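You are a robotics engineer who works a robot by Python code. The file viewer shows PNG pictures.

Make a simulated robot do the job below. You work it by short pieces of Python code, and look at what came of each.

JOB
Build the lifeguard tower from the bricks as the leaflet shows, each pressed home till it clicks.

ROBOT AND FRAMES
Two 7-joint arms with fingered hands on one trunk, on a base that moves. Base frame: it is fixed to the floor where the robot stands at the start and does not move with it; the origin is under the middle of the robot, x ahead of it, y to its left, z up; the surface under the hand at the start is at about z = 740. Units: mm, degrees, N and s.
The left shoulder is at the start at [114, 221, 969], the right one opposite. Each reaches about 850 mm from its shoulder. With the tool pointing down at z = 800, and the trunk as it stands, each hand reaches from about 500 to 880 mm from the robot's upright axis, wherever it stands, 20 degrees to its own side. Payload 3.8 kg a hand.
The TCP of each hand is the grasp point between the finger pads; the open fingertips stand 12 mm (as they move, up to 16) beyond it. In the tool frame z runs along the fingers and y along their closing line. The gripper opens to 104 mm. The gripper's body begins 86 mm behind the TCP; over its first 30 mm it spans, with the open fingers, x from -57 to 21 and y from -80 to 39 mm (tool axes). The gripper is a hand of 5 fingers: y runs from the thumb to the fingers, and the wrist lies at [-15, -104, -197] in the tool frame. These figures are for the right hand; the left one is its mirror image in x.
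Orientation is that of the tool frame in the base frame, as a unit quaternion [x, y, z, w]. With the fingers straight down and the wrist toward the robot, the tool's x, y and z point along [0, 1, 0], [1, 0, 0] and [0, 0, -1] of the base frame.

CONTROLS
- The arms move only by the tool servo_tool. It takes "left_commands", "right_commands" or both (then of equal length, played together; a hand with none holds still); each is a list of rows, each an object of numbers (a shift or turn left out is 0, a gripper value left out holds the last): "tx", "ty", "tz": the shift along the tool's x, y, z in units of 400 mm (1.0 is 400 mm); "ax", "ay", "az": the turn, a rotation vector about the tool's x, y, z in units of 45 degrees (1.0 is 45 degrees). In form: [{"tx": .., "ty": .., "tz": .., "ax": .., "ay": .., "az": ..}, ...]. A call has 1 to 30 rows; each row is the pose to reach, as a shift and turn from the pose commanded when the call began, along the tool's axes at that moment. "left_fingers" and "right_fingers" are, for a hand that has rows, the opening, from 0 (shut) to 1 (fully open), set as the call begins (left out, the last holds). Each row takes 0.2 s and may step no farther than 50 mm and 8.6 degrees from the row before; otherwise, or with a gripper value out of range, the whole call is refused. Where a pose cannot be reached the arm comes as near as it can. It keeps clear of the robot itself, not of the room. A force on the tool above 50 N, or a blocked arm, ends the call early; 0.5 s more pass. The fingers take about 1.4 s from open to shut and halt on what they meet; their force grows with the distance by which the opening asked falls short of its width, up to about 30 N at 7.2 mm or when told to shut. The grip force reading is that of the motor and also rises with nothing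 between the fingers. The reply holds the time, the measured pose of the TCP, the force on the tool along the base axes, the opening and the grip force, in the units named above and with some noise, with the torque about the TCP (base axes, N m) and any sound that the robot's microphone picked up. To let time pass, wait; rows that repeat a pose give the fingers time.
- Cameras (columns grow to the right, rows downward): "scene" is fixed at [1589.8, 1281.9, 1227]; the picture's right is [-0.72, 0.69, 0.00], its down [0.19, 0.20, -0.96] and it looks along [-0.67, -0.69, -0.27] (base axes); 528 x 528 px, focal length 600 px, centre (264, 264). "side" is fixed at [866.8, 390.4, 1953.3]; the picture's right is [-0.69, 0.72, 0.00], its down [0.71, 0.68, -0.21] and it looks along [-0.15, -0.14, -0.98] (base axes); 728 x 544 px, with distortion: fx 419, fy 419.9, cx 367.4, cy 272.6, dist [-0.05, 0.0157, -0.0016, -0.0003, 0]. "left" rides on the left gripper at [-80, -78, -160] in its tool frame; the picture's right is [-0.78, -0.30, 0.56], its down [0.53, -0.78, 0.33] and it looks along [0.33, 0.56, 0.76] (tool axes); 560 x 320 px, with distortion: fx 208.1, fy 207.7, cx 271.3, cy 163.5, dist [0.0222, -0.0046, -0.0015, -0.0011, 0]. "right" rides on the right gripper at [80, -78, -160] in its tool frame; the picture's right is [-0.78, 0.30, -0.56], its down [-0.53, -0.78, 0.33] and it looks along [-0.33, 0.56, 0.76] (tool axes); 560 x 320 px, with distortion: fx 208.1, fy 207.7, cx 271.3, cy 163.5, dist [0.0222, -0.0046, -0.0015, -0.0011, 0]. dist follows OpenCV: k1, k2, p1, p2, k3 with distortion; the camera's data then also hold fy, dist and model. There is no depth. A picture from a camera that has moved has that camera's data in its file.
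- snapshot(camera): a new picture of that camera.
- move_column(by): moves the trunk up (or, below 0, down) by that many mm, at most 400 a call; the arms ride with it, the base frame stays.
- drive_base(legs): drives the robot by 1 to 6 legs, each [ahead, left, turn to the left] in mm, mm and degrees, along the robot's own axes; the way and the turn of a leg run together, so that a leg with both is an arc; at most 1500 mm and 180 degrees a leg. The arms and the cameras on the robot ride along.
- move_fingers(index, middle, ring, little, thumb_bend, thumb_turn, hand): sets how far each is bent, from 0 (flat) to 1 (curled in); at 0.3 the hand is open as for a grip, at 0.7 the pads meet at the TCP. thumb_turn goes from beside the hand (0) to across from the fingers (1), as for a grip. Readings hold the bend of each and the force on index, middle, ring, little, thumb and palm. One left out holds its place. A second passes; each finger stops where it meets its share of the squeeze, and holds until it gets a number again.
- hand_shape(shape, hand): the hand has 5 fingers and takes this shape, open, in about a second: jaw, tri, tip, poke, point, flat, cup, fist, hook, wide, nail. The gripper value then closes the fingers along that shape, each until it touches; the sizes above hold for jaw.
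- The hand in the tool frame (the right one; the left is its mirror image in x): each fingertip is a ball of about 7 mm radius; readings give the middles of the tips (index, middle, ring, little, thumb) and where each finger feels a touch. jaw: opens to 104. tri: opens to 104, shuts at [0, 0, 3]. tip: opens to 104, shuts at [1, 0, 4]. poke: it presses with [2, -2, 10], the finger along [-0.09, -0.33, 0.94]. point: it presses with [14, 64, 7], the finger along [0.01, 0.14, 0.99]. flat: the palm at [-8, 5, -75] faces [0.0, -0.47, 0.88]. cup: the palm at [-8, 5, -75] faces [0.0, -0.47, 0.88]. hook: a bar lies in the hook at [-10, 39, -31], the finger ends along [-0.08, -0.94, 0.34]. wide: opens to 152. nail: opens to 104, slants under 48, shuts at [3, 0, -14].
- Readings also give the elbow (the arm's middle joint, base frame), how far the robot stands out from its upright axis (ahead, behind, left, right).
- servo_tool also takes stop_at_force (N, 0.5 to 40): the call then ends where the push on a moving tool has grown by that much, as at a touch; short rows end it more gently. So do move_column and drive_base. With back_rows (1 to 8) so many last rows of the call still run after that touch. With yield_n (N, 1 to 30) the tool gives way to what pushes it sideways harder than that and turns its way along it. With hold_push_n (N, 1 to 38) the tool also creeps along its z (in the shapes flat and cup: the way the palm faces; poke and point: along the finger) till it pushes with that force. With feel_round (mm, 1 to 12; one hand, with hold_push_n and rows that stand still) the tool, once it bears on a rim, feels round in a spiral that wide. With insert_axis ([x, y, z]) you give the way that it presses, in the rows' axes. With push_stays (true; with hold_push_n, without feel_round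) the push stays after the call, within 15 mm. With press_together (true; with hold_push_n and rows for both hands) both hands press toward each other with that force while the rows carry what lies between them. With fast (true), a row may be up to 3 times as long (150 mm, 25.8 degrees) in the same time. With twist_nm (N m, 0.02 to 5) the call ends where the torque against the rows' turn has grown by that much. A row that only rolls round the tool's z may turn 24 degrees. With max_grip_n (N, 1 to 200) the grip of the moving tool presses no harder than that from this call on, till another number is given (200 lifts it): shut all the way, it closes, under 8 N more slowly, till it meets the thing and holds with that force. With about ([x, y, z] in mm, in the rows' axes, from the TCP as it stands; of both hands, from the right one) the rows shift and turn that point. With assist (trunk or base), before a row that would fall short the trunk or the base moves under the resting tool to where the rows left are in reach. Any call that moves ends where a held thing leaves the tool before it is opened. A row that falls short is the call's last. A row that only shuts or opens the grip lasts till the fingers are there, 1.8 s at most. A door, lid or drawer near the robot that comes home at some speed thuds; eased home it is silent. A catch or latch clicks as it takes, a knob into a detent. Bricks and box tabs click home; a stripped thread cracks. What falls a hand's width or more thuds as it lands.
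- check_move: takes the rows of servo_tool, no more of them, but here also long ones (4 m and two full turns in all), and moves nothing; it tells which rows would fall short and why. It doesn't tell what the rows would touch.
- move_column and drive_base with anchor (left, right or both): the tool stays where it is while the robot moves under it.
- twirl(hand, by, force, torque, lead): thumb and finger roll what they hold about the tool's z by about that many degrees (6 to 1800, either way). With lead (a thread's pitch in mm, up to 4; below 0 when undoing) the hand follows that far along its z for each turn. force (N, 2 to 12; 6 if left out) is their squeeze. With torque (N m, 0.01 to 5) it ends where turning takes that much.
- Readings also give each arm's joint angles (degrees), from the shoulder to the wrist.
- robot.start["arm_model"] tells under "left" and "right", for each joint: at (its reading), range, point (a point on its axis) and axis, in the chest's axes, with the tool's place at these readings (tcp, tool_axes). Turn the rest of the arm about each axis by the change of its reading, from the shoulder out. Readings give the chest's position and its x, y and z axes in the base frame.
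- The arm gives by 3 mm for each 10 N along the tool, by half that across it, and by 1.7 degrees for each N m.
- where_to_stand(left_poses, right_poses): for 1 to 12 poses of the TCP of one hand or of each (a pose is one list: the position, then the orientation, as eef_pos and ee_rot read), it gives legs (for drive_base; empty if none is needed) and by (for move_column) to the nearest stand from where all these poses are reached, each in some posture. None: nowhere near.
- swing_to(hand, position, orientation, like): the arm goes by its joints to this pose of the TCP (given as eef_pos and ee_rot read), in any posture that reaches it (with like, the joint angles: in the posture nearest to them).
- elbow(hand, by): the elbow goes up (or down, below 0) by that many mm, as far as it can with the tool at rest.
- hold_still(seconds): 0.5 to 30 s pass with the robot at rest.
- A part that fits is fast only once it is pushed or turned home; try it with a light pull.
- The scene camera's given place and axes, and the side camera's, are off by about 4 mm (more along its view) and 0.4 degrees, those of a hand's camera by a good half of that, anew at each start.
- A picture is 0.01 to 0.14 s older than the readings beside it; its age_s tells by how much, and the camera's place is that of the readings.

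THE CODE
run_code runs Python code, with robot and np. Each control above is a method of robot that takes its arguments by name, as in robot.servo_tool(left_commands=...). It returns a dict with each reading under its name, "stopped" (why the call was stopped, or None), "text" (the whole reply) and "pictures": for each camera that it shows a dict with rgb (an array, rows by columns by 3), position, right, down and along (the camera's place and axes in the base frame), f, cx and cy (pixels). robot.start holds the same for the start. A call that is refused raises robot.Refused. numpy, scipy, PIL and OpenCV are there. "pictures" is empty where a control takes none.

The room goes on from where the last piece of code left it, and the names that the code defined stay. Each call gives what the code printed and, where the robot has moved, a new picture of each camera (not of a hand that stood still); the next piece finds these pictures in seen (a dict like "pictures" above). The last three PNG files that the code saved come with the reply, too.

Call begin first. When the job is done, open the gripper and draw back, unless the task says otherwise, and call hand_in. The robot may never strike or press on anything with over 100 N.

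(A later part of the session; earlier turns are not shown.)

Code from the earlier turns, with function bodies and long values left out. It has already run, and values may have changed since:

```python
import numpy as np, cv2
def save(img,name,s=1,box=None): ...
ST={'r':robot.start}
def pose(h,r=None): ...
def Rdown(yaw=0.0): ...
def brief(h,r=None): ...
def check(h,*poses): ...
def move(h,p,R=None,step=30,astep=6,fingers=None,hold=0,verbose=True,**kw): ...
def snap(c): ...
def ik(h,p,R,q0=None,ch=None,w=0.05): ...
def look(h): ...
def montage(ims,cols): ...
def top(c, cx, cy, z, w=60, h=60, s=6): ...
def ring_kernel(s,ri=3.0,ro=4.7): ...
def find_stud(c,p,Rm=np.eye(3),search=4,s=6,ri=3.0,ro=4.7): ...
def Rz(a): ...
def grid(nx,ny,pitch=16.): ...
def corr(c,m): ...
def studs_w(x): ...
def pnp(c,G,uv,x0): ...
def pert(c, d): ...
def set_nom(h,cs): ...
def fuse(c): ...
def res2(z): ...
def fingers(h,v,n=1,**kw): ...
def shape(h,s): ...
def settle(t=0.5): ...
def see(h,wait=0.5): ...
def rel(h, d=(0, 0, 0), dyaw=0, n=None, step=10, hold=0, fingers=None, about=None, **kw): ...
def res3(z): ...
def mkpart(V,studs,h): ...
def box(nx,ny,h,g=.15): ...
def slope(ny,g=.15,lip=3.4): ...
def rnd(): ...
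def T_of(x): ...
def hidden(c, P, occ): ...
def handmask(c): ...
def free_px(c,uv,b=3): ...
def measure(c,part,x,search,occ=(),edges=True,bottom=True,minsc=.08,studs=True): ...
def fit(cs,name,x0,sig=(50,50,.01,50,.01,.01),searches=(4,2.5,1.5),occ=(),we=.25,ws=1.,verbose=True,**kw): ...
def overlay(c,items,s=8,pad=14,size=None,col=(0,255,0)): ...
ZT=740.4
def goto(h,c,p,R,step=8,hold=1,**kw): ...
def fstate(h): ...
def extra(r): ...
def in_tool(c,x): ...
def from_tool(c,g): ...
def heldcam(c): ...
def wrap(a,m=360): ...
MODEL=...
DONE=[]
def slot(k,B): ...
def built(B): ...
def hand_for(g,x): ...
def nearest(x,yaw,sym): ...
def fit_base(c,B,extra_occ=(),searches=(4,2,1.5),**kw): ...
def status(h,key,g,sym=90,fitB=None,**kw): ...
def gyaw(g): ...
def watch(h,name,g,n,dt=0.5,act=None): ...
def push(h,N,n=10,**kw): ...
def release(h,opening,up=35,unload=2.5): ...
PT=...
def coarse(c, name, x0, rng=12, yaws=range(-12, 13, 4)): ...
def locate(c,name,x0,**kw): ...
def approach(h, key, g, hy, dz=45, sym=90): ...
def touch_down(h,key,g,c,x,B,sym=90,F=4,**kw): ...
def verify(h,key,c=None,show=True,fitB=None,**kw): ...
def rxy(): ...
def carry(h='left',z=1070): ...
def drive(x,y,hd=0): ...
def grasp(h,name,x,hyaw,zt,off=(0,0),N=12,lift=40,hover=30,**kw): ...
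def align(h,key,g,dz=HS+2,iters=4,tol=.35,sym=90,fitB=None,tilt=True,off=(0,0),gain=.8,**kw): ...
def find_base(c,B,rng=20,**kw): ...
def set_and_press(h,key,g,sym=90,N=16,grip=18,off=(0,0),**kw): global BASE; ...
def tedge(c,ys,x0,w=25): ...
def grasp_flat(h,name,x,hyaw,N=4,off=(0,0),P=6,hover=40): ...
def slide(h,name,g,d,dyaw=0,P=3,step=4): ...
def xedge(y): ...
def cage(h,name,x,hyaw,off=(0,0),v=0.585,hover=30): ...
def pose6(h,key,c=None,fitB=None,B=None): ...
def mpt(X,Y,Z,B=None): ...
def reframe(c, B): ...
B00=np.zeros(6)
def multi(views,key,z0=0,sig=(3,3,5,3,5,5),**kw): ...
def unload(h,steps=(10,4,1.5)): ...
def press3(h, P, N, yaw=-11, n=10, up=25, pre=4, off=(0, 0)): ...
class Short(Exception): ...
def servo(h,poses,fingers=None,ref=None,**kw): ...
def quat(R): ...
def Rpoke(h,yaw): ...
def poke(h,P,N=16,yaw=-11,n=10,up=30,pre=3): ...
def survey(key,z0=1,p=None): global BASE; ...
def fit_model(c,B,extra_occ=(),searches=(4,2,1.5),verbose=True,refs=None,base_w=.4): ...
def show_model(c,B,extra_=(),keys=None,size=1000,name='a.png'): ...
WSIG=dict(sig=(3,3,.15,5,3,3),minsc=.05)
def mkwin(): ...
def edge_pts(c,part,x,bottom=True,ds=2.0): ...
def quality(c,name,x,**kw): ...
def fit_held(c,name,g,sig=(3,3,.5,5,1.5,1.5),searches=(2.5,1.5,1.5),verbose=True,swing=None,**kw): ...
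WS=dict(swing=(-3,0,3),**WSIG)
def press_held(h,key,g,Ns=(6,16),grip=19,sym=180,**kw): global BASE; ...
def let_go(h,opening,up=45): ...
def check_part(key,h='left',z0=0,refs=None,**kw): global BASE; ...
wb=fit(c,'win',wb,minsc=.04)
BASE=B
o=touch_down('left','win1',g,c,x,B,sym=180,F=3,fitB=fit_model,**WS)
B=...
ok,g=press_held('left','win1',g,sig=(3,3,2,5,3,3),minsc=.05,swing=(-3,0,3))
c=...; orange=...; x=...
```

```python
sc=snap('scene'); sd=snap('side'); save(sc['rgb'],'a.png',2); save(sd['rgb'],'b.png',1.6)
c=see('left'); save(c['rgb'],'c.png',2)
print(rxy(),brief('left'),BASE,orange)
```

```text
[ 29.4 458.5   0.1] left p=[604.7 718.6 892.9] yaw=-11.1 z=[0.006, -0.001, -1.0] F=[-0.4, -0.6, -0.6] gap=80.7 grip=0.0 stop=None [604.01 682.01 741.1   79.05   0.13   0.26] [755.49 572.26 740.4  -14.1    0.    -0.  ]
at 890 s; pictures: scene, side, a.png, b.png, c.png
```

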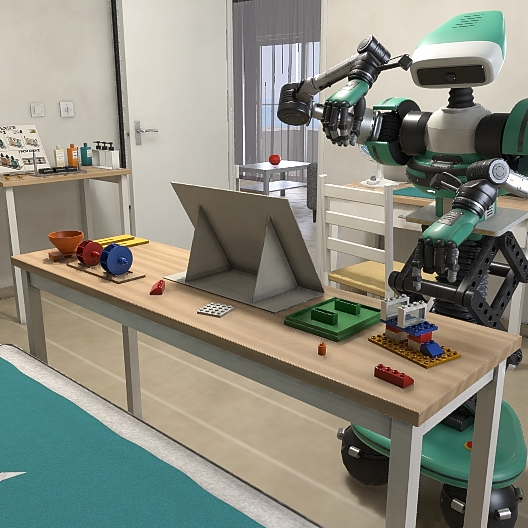

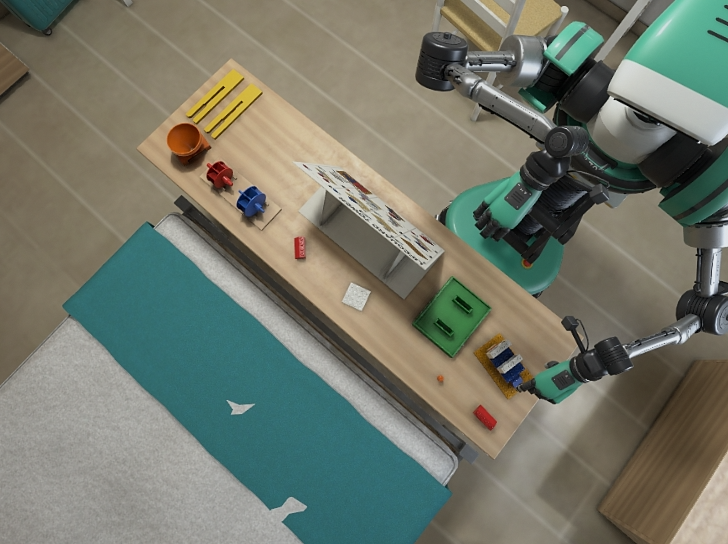

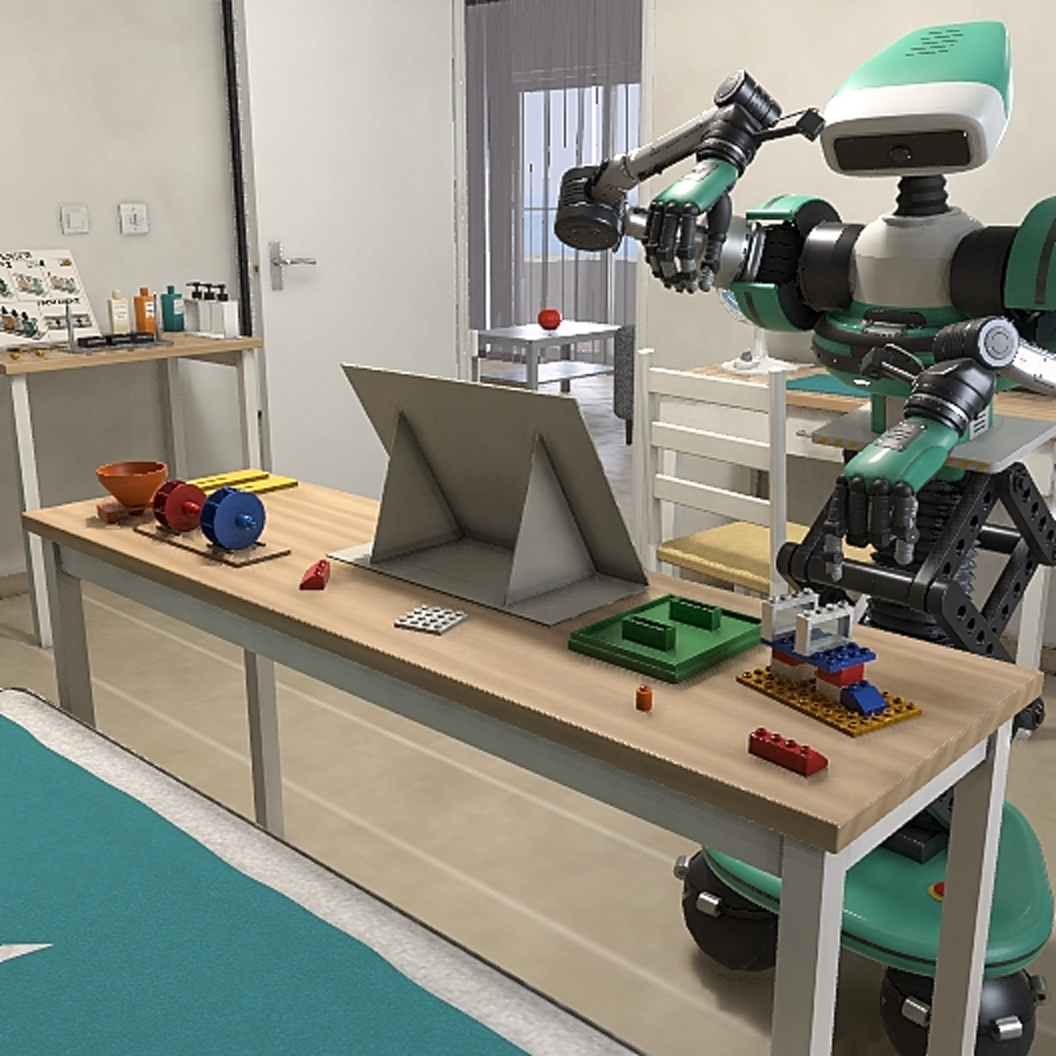

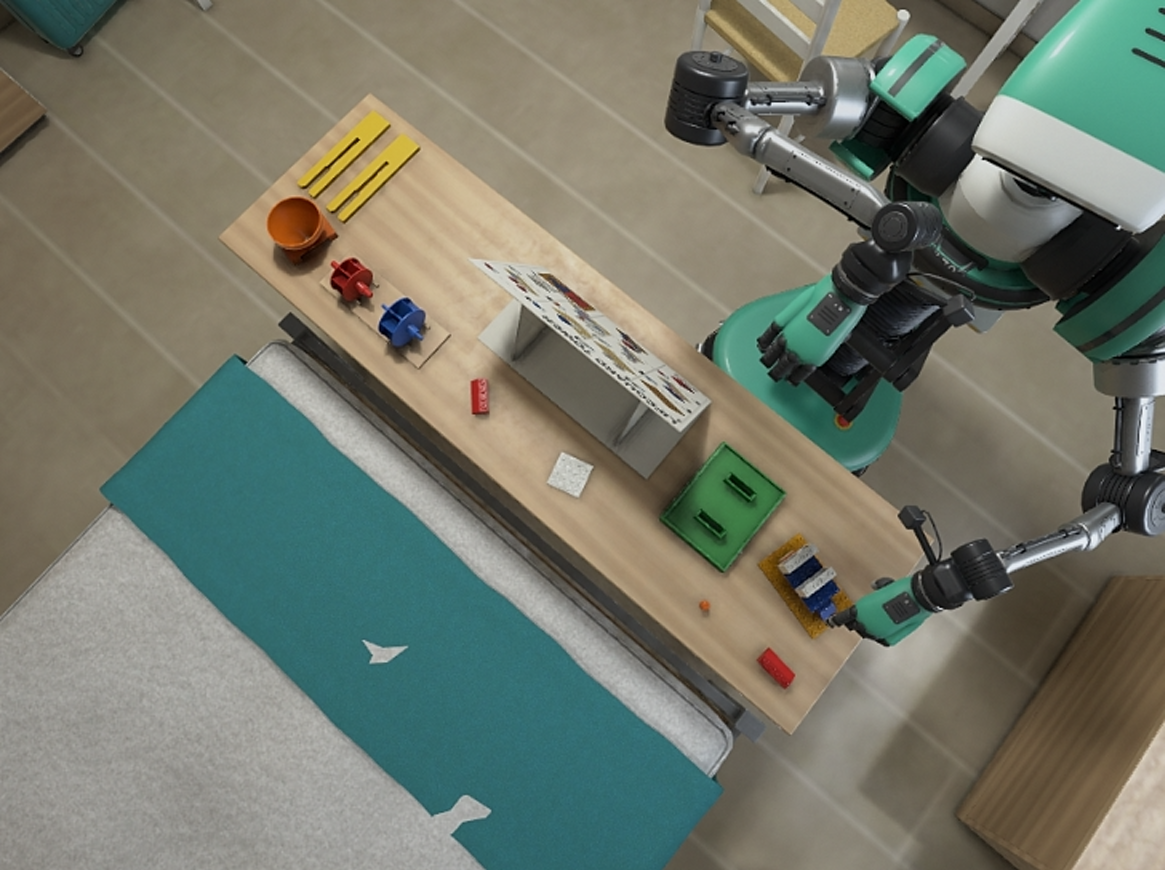

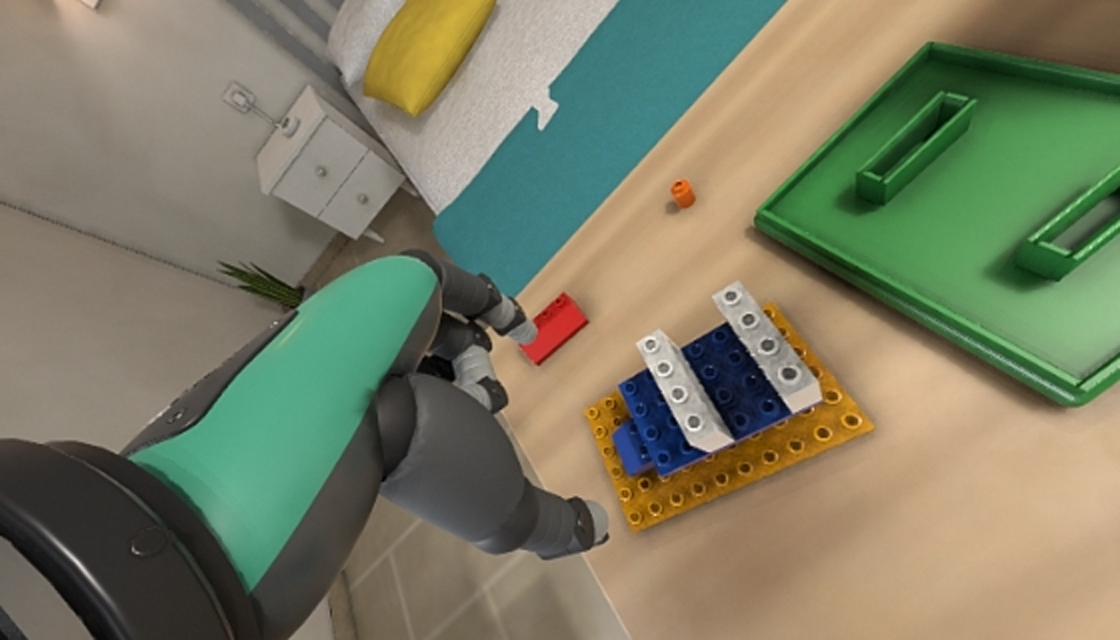

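```python
h='left'
print({k:v for k,v in ST['r'].items() if 'out' in k or 'stand' in k})
move(h,[580,700,930],Rdown(-11))
drive(95,420)
print(check(h,([755,572,900],Rdown(-11)),([755,572,758],Rdown(-11))))
P=mpt(6.5,1.5,51.2); print(P)
print(check(h,(P+[0,0,100],Rdown(-11)),(P+[0,0,17],Rdown(-11))))
print(ST['r'][h+'_joint angles'],fstate(h))
print(PT['rnd'].keys(),PT['rnd']['V'][:3],PT['rnd']['studs'])
```

```text
{'stands out': [634.0, 336.0, 517.0, 445.0]}
left p=[581.2 700.2 928.9] yaw=-11.0 z=[0.002, 0.007, -1.0] F=[-0.2, 0.3, 0.3] gap=80.7 grip=0.0 stop=None
at [ 94.  422.8  -0. ] None 
every row is in reach
left fingertips at the last pose, as now bent (base frame): [[801.0, 563.0, 754.0], [753.0, 581.0, 805.0], [753.0, 598.0, 813.0], [754.0, 609.0, 820.0], [708.0, 581.0, 755.0]]
[632.14 701.01 791.6 ]
every row is in reach
left fingertips at the last pose, as now bent (base frame): [[678.0, 692.0, 805.0], [630.0, 710.0, 856.0], [630.0, 726.0, 864.0], [631.0, 737.0, 871.0], [585.0, 710.0, 806.0]]
[49.5, 51.5, -29.1, 111.4, 51.1, -82.2, 25.0] gap 80.7 grip 0.1 ff [0.1, 0.0, 0.0, 0.0, 0.1, 0.0] tips [[-0.1, 47.8, 4.0], [9.4, -3.6, -46.7], [25.5, -6.1, -55.1], [35.6, -8.2, -61.9], [-0.1, -48.4, 3.4]] touch None F [-0.4, -0.5, -0.1] M [-0.01, 0.02, -0.03]
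dict_keys(['V', 'pl', 'E', 'studs', 'h']) [[ 7.8   0.    0.  ]
 [ 7.8   0.   19.2 ]
 [ 7.21  2.98  0.  ]] [[ 0.   0.  23.8]]
at 893 s; pictures: scene, right, left, side
```

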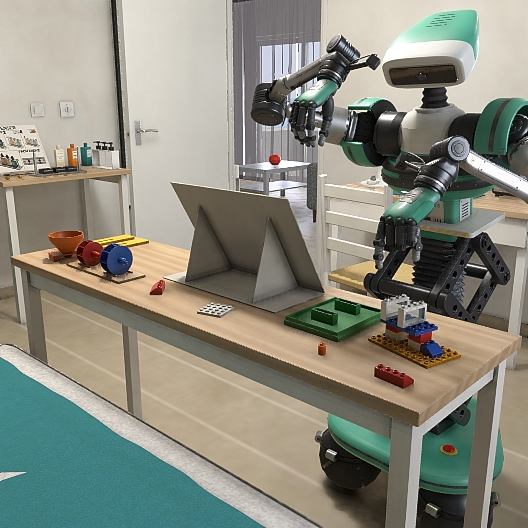

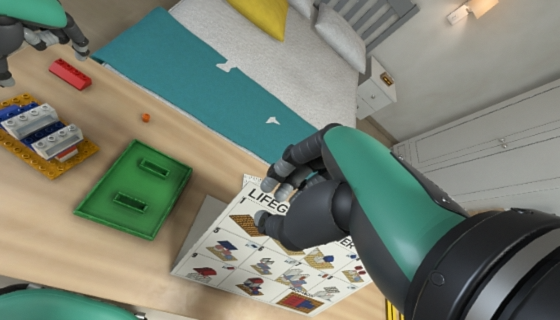

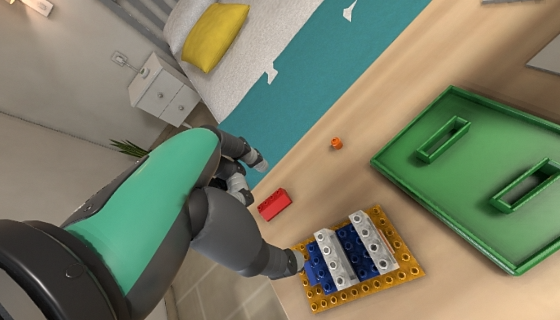

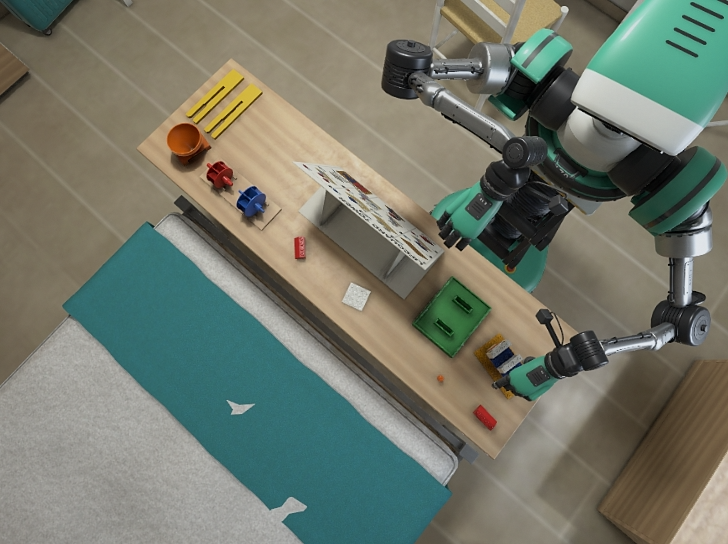

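```python
move(h,[750,572,900],Rdown(-11),fingers=0.38,verbose=False)
move(h,[755,572,795],Rdown(-11),step=20,hold=1,stop_at_force=5)
c=see(h); RS=dict(sig=(50,50,.01,.01,.01,.01))
x=coarse(c,'rnd',np.array(orange),rng=8,yaws=[0]); print(x)
x=fit(c,'rnd',x,**RS); orange=x
save(overlay(c,[('rnd',x)],pad=20,size=800),'a.png'); print(fstate(h))
```

```text
left p=[756.5 570.6 795.8] yaw=-10.7 z=[0.002, -0.006, -1.0] F=[0.0, -0.3, -0.3] gap=39.0 grip=0.0 stop=None
[754.16 571.93 740.4  -14.1    0.     0.  ]
rnd [754.66 572.45 740.4  -14.1    0.     0.  ] studs [1] edges [34] mad 0.22
gap 39.0 grip 0.1 ff [0.0, 0.0, 0.1, 0.0, 0.0, 0.0] tips [[-0.4, 26.1, 4.3], [9.1, -3.9, -47.2], [23.5, -7.3, -55.0], [36.2, -7.4, -61.9], [-0.2, -27.6, 2.9]] touch None F [-0.3, 1.1, -0.1] M [0.01, 0.04, -0.04]
at 899 s; pictures: scene, left, side, a.png
```

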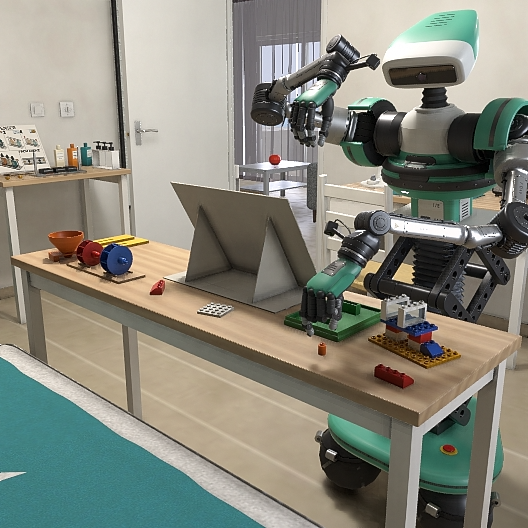

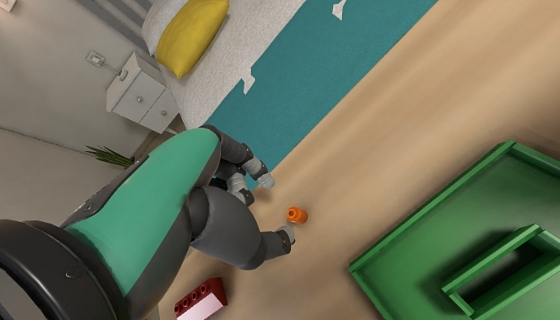

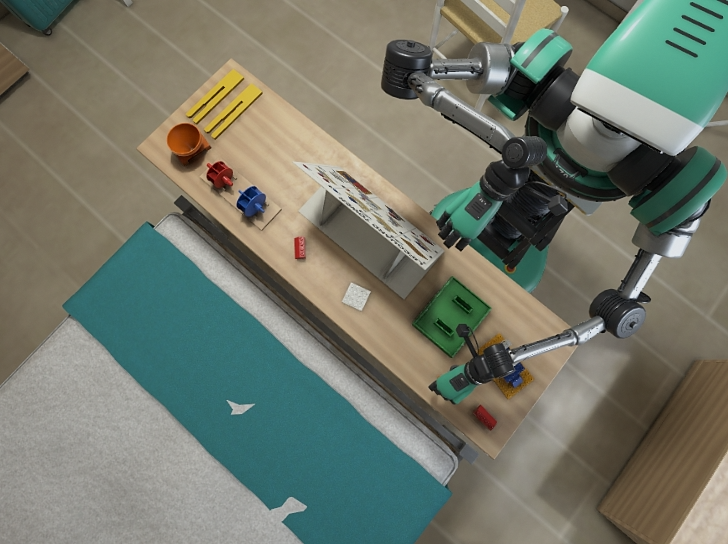

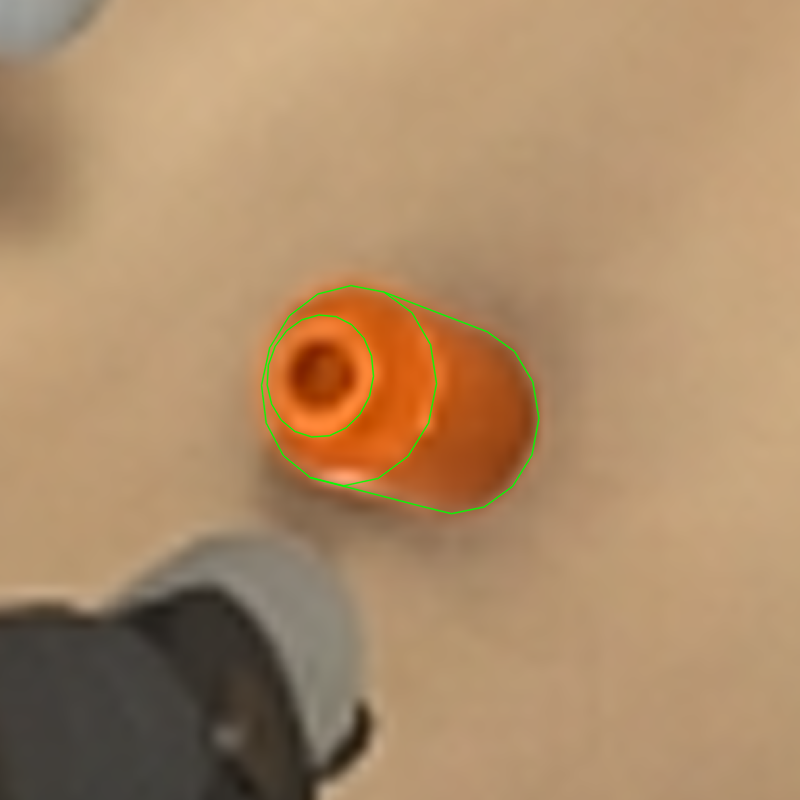

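```python
if '_fit0' not in globals():
    _fit0=fit
    def fit(cs,name,x0,sig=(50,50,.01,50,.01,.01),**kw):
        if name=='rnd': sig=list(sig); sig[3]=.01
        return _fit0(cs,name,x0,sig=sig,**kw)
orange[3]=-11
g=grasp(h,'rnd',orange,0,17.0,off=(0,0),N=9,lift=40,hover=22)
```

```text
rnd [755.   571.81 740.4  -11.     0.    -0.  ] studs [1] edges [35] mad 0.28
 off [ 1.5   0.26 -1.58]
 off [ 0.9  -0.17 -0.4 ]
 off [ 0.17  0.49 -0.73]
 off [ 0.1   0.5  -0.26]
gap 11.1 grip 9.0 ff [8.2, 0.1, 0.0, 0.1, 8.1, 0.1] tips [[-0.9, 9.4, 3.6], [7.5, -1.7, -58.8], [24.9, -5.2, -64.5], [37.7, -5.8, -70.6], [-1.1, -14.2, 3.5]] touch [[-0.2, 5.8, 4.1], None, None, None, [-0.3, -9.6, 2.8]] F [0.3, -0.8, -0.1] M [0.01, 0.0, 0.01] 
rnd [753.4  574.38 740.39 -11.     1.03   0.24] studs [1] edges [20] mad 0.24
gripped [ 1.09 -1.46 17.18]

rnd [754.14 575.53 779.7  -10.98   1.78   0.9 ] studs [1] edges [20] mad 0.32
lifted [ 1.35 -1.7  17.19] gap 11.1 grip 9.3 ff [8.1, 0.0, 0.1, 0.0, 8.1, 0.0] tips [[-0.9, 9.4, 3.6], [7.5, -1.7, -58.8], [24.9, -5.2, -64.5], [37.7, -5.8, -70.6], [-1.1, -14.2, 3.5]] touch [[-0.4, 5.5, 4.8], None, None, None, [0.1, -10.2, 3.3]] F [0.3, 0.5, -0.8] M [0.01, 0.03, 0.03]
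at 913 s; pictures: scene, left, side, a.png
```

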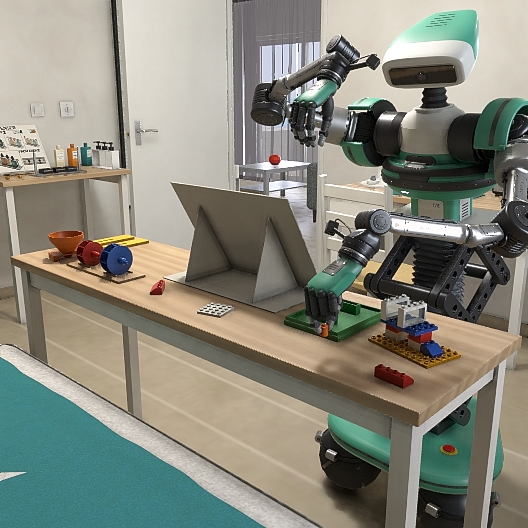

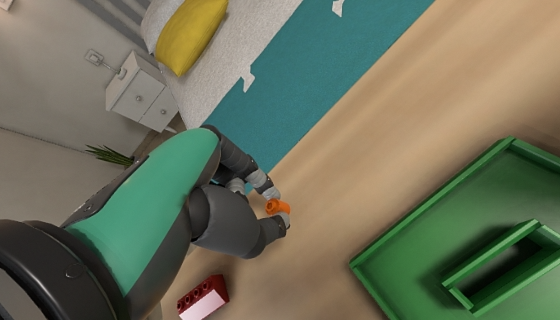

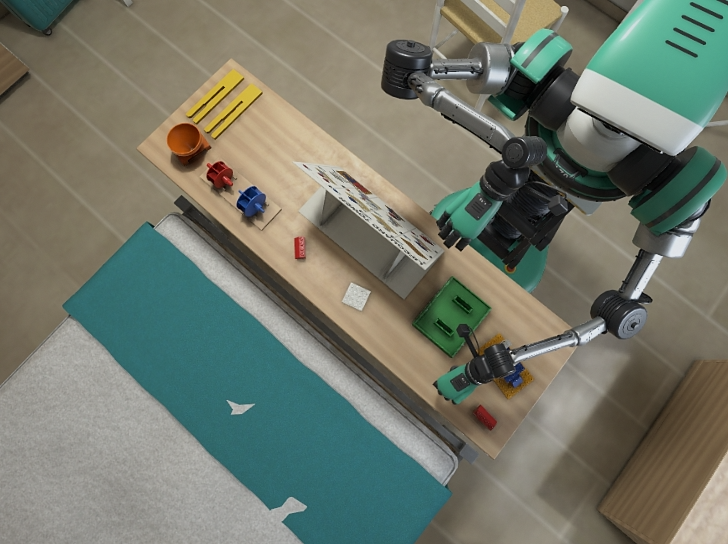

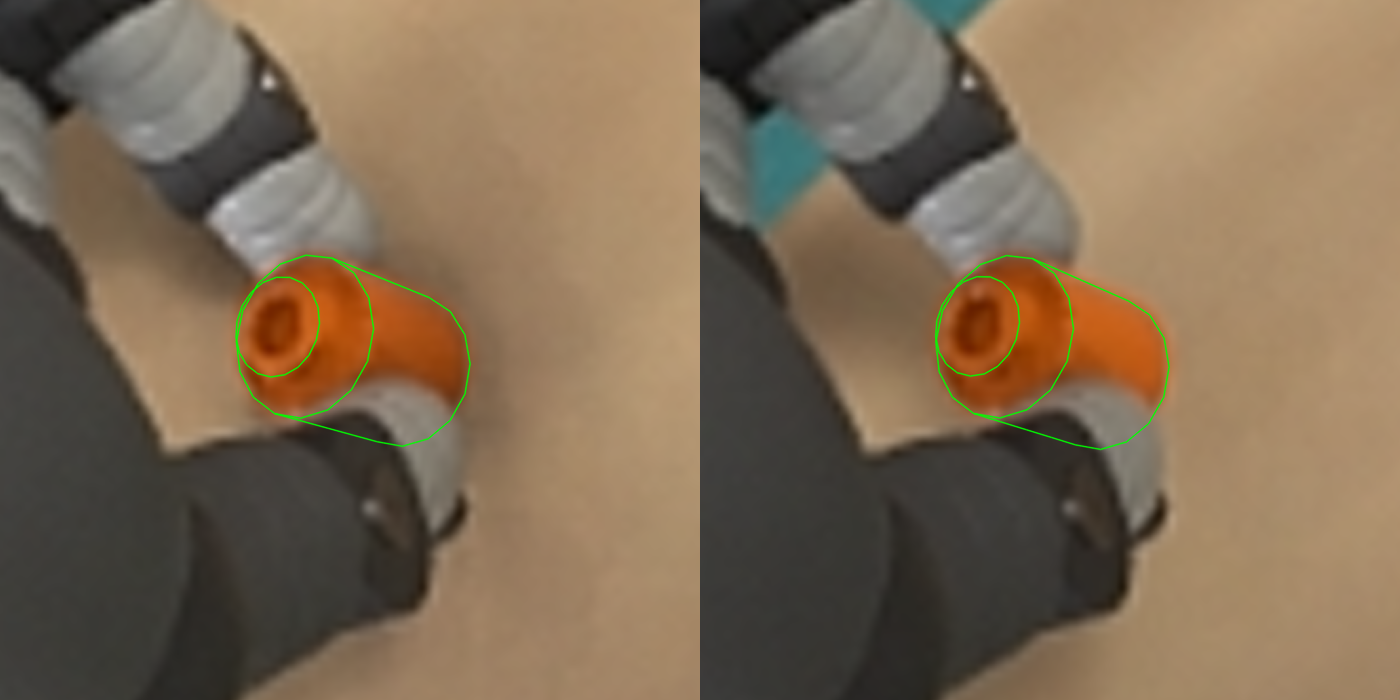

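```python
p,R=pose(h); move(h,[p[0]-10,p[1]+10,900],Rdown(-11),step=20,verbose=False)
P=mpt(6.5,1.5,51.2)
move(h,[P[0],P[1],900],Rdown(-11),step=20,verbose=False)
move(h,[P[0],P[1]+2,P[2]+17+30],Rdown(-11),step=10,hold=1,stop_at_force=4)
c=see(h); x=fit_held(c,'rnd',g,sig=(3,3,.15,5,1.5,1.5)); g=in_tool(c,x); print(g[0])
BASE=fit_model(c,BASE,[(PT['rnd'],x)],searches=(6,2.5,1.5))
show_model(c,BASE,[('rnd',x),('rnd',slot('orange',BASE))],keys=['deck','win1','win2'])
print(ST['r'][h+'_joint angles'])
```

```text
left p=[630.1 702.6 839.2] yaw=-10.7 z=[-0.002, -0.004, -1.0] F=[-0.6, -0.2, -0.7] gap=11.1 grip=9.1 stop=None
rnd [629.09 704.73 822.14 -11.02   0.92   1.01] studs [1] edges [19] mad 0.28
[ 1.34 -1.61 17.19]
model [604.18 682.74 740.    79.08   0.04   0.45] [19, 12, 4, 4] [0, 72, 104, 104] mad 0.25
[33.0, 59.1, -26.4, 110.9, 50.1, -65.8, 23.1]
at 920 s; pictures: scene, left, side, a.png
```

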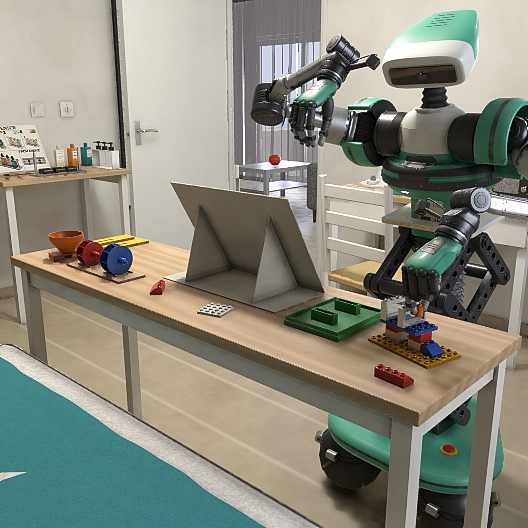

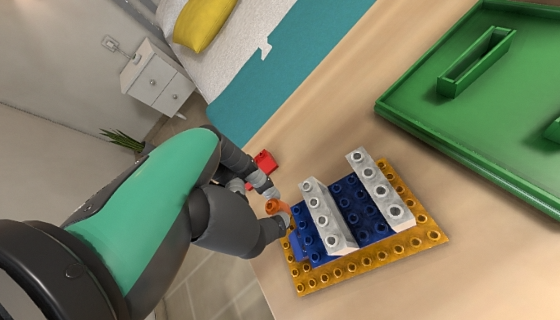

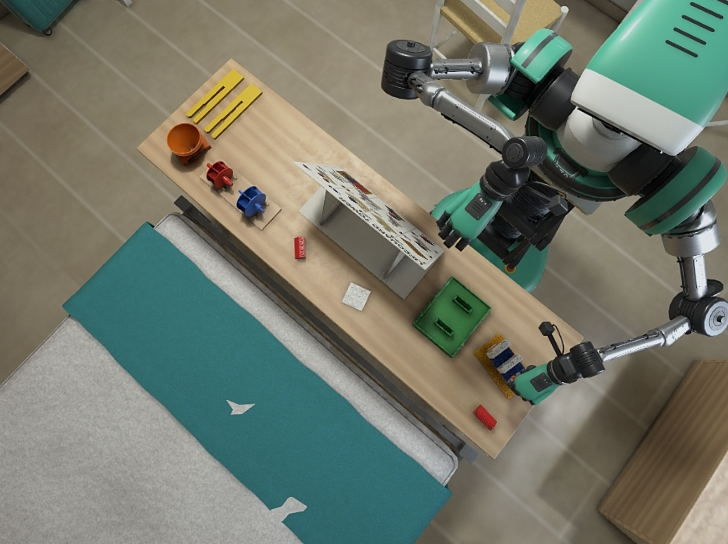

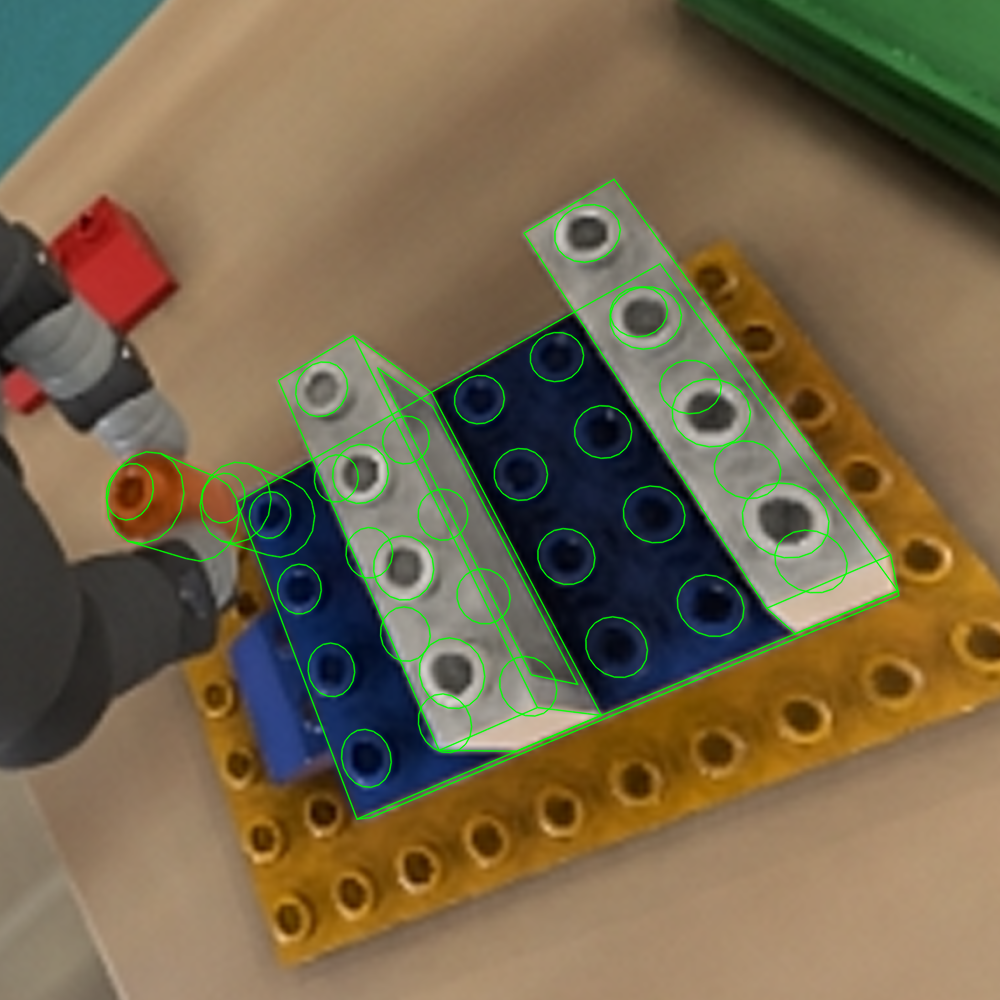

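```python
RSIG=dict(sig=(1.5,1.5,.1,5,.7,.7))
c,x,B,g=align(h,'orange',g,sym=.1,fitB=fit_model,tilt=False,iters=5,**RSIG); BASE=B
o1=overlay(c,[('rnd',x),('rnd',slot('orange',B))],pad=25,size=700)
o=touch_down(h,'orange',g,c,x,B,sym=.1,F=2.5,fitB=fit_model,**RSIG)
if o: c,x,B,g=o
print(fstate(h))
save(np.hstack([o1,overlay(c,[('rnd',slot('orange',B))],pad=25,size=700)]),'a.png')
```

```text
err [-3.59  3.04 31.21 -0.03  0.8   0.64] in tool [ 1.33 -1.6  17.2 ] B [604.2  682.76 739.98  79.11]
err [ 0.89  0.53  6.44 -0.    0.67  0.71] in tool [ 1.37 -1.6  17.2 ] B [603.57 681.65 740.81  79.04]
err [ 0.31 -0.1   7.07 -0.    0.59  0.84] in tool [ 1.34 -1.66 17.2 ] B [604.7  682.05 740.41  79.03]
left p=[634.  700.9 810.8] yaw=-10.7 z=[-0.0, -0.003, -1.0] F=[0.8, 0.4, 1.7] gap=11.1 grip=8.9 stop=stopped i stopped in row 11 (left hand): the force on the tool changed
err [0.47 0.09 2.43 0.01 0.78 0.97] in tool [ 1.36 -1.61 17.2 ] B [602.96 683.77 740.27  79.1 ] tcp [633.32 701.28 810.87] F [0.7, -0.5, 1.6]
gap 11.1 grip 8.9 ff [8.1, 0.1, 0.0, 0.0, 8.5, 0.0] tips [[-0.9, 9.4, 3.6], [7.5, -1.7, -58.8], [24.9, -5.2, -64.5], [37.7, -5.8, -70.6], [-1.6, -15.0, 2.2]] touch [[-0.8, 6.0, 3.9], None, None, None, [-0.2, -8.3, 3.2]] F [0.7, -0.5, 1.6] M [-0.01, 0.01, 0.03]
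at 927 s; pictures: scene, left, side, a.png
```

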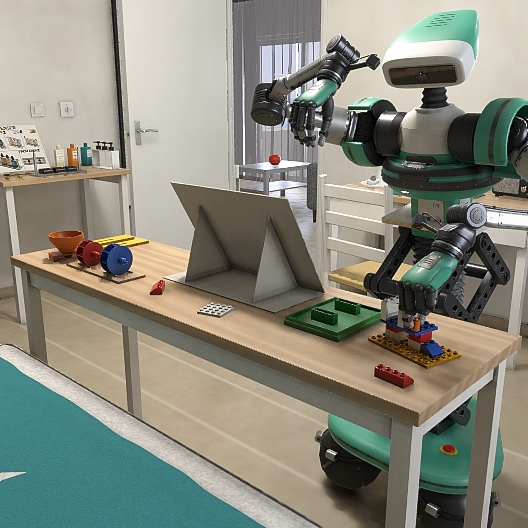

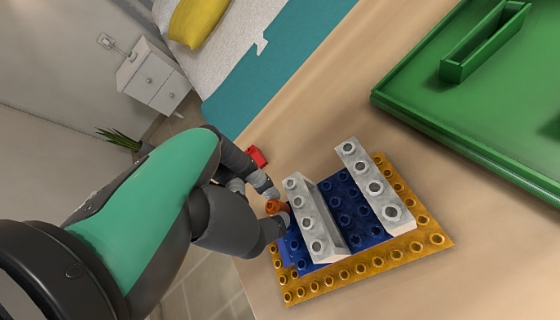

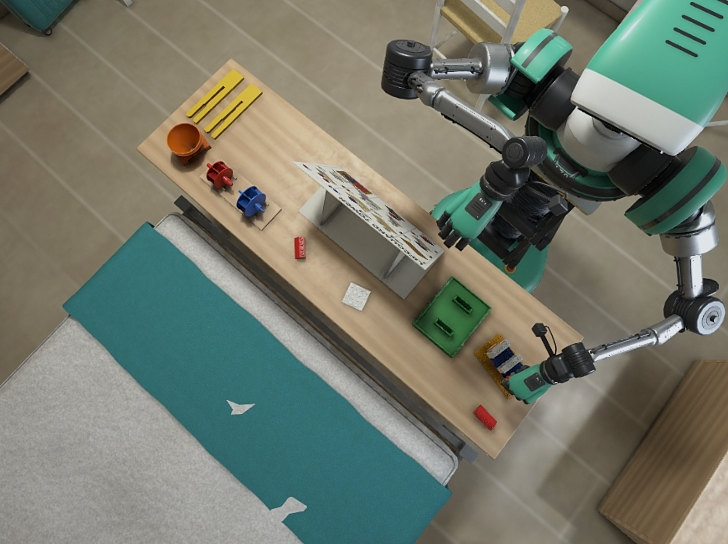

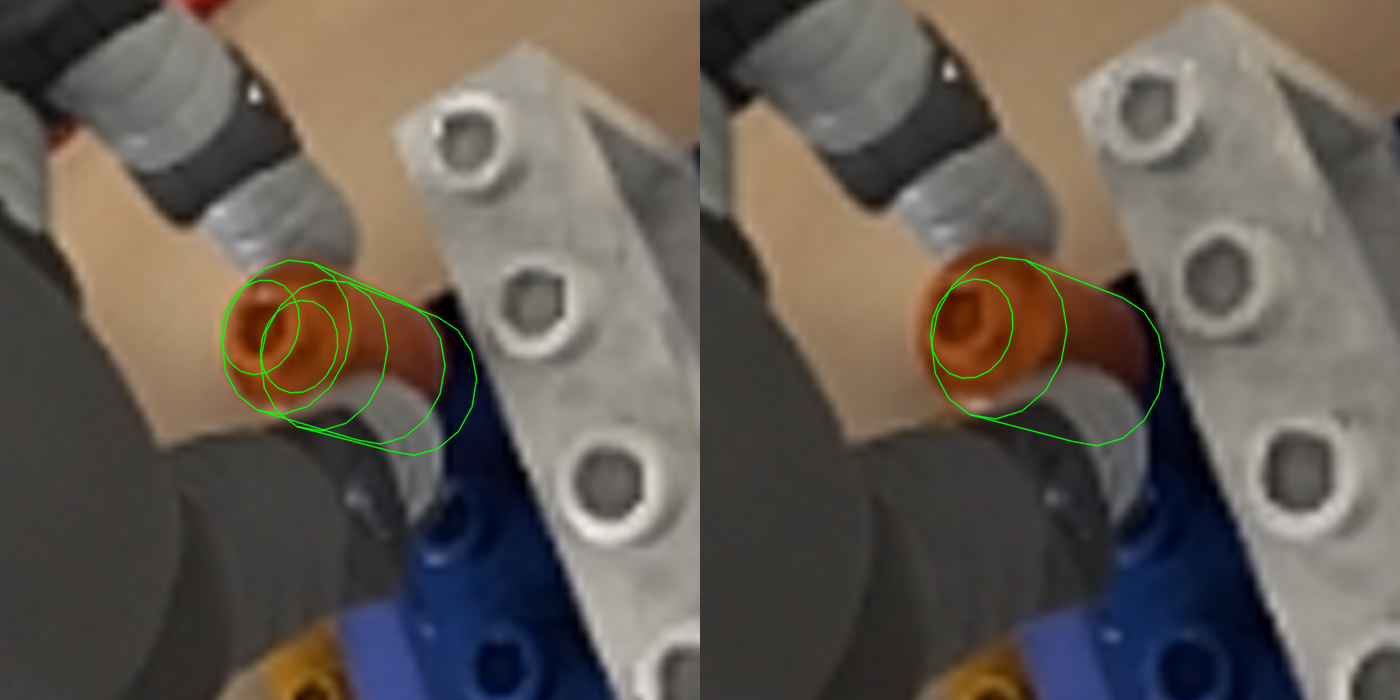

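```python
r=push(h,4.5,6); txt=r['text']
if 'click' not in txt: r=push(h,7.5,8,max_grip_n=12); txt+=r['text']
print('click' in txt, fstate(h))
c,x,B,g=status(h,'orange',g,sym=.1,fitB=fit_model,sig=(1.5,1.5,.7,5,1,1)); BASE=B
save(overlay(c,[('rnd',slot('orange',B))],pad=25,size=800),'a.png')
```

```text
push 4.5 left p=[633.7 699.6 809.8] yaw=-10.7 z=[-0.0, -0.003, -1.0] F=[-0.6, 0.4, 2.4] gap=11.5 grip=9.3 stop=None | 
push 7.5 left p=[634.8 700.1 807. ] yaw=-10.7 z=[0.004, -0.005, -1.0] F=[-1.1, 1.1, 7.2] gap=10.9 grip=11.9 stop=None | heard: click
True gap 10.9 grip 11.9 ff [10.7, 0.0, 0.0, 0.1, 13.3, 0.0] tips [[-2.2, 8.7, 3.6], [7.5, -1.7, -58.8], [25.3, -3.7, -66.1], [37.7, -6.0, -70.5], [-0.1, -15.1, 3.5]] touch [[-1.2, 3.7, 3.8], None, None, None, [0.2, -10.4, 2.9]] F [-1.1, 1.1, 7.2] M [-0.03, 0.02, -0.04]
err [ 0.46  0.49 -1.06 -0.04  0.32  0.7 ] in tool [ 1.52 -2.12 17.14] B [604.1  682.41 740.22  79.07] tcp [634.92 700.04 807.25] F [-1.0, 0.0, 7.9]
at 931 s; pictures: scene, left, side, a.png
```

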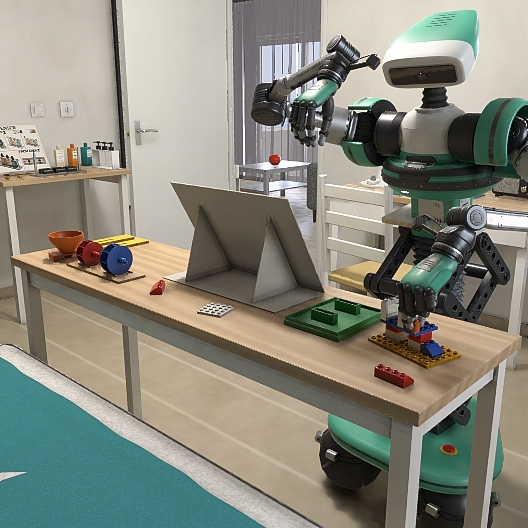

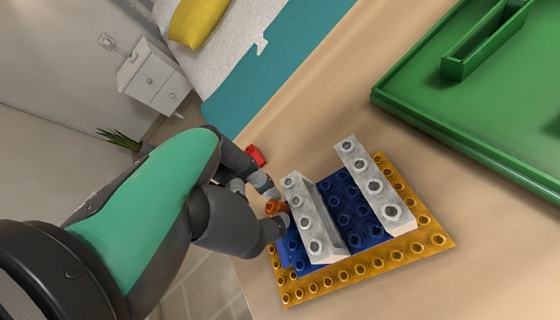

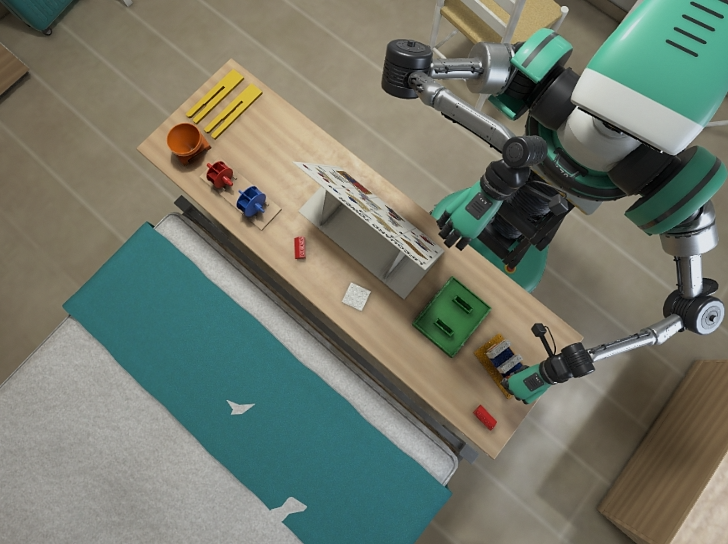

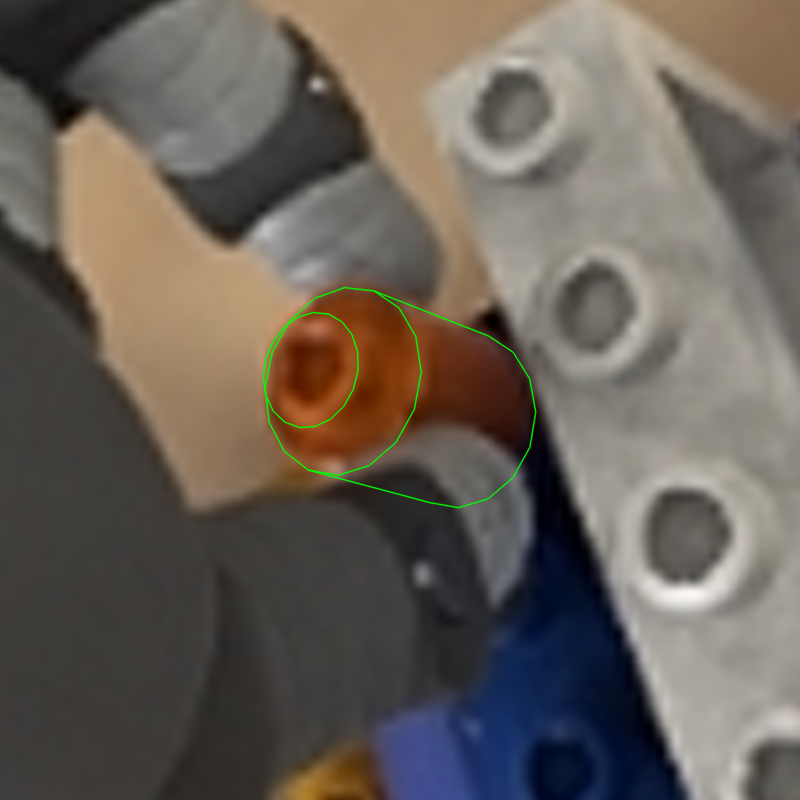

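```python
unload(h,(3,1.5)); r=fingers(h,0.32,4); print(fstate(h),extra(r))
r=rel(h,(0,0,45),step=6,stop_at_force=4); print(brief(h),extra(r))
DONE.append('orange')
move(h,mpt(9,2.5,0)*[1,1,0]+[0,0,875],Rdown(-11),hold=1,stop_at_force=5,fingers=0.6)
c,x=check_part('orange')
show_model(c,BASE,keys=['deck','win1','win2','orange'])
```

```text
gap 31.3 grip 0.1 ff [0.1, 0.1, 0.0, 0.1, 0.1, 0.0] tips [[0.4, 24.2, 3.2], [8.2, -4.7, -47.4], [24.9, -6.8, -55.9], [37.3, -7.6, -61.9], [0.4, -25.6, 2.4]] touch None F [-0.3, -0.6, -0.6] M [-0.03, -0.03, -0.05] 
left p=[634.  699.8 851.5] yaw=-10.7 z=[-0.002, -0.004, -1.0] F=[0.0, -0.3, -0.7] gap=31.3 grip=0.0 stop=None 
left p=[624.6 743.2 875.7] yaw=-11.1 z=[0.006, 0.002, -1.0] F=[0.3, -0.2, 0.5] gap=62.2 grip=0.1 stop=None
model [602.59 683.02 740.02  79.8    0.07   0.45] [18, 15, 4, 4] [0, 77, 102, 117] mad 0.3
orange model frame (X,Y,Z,yaw,tiltX,tiltY) [-0.03 -0.03  0.22  0.   -0.32 -0.44]
at 941 s; pictures: scene, left, side, b.png, a.png
```

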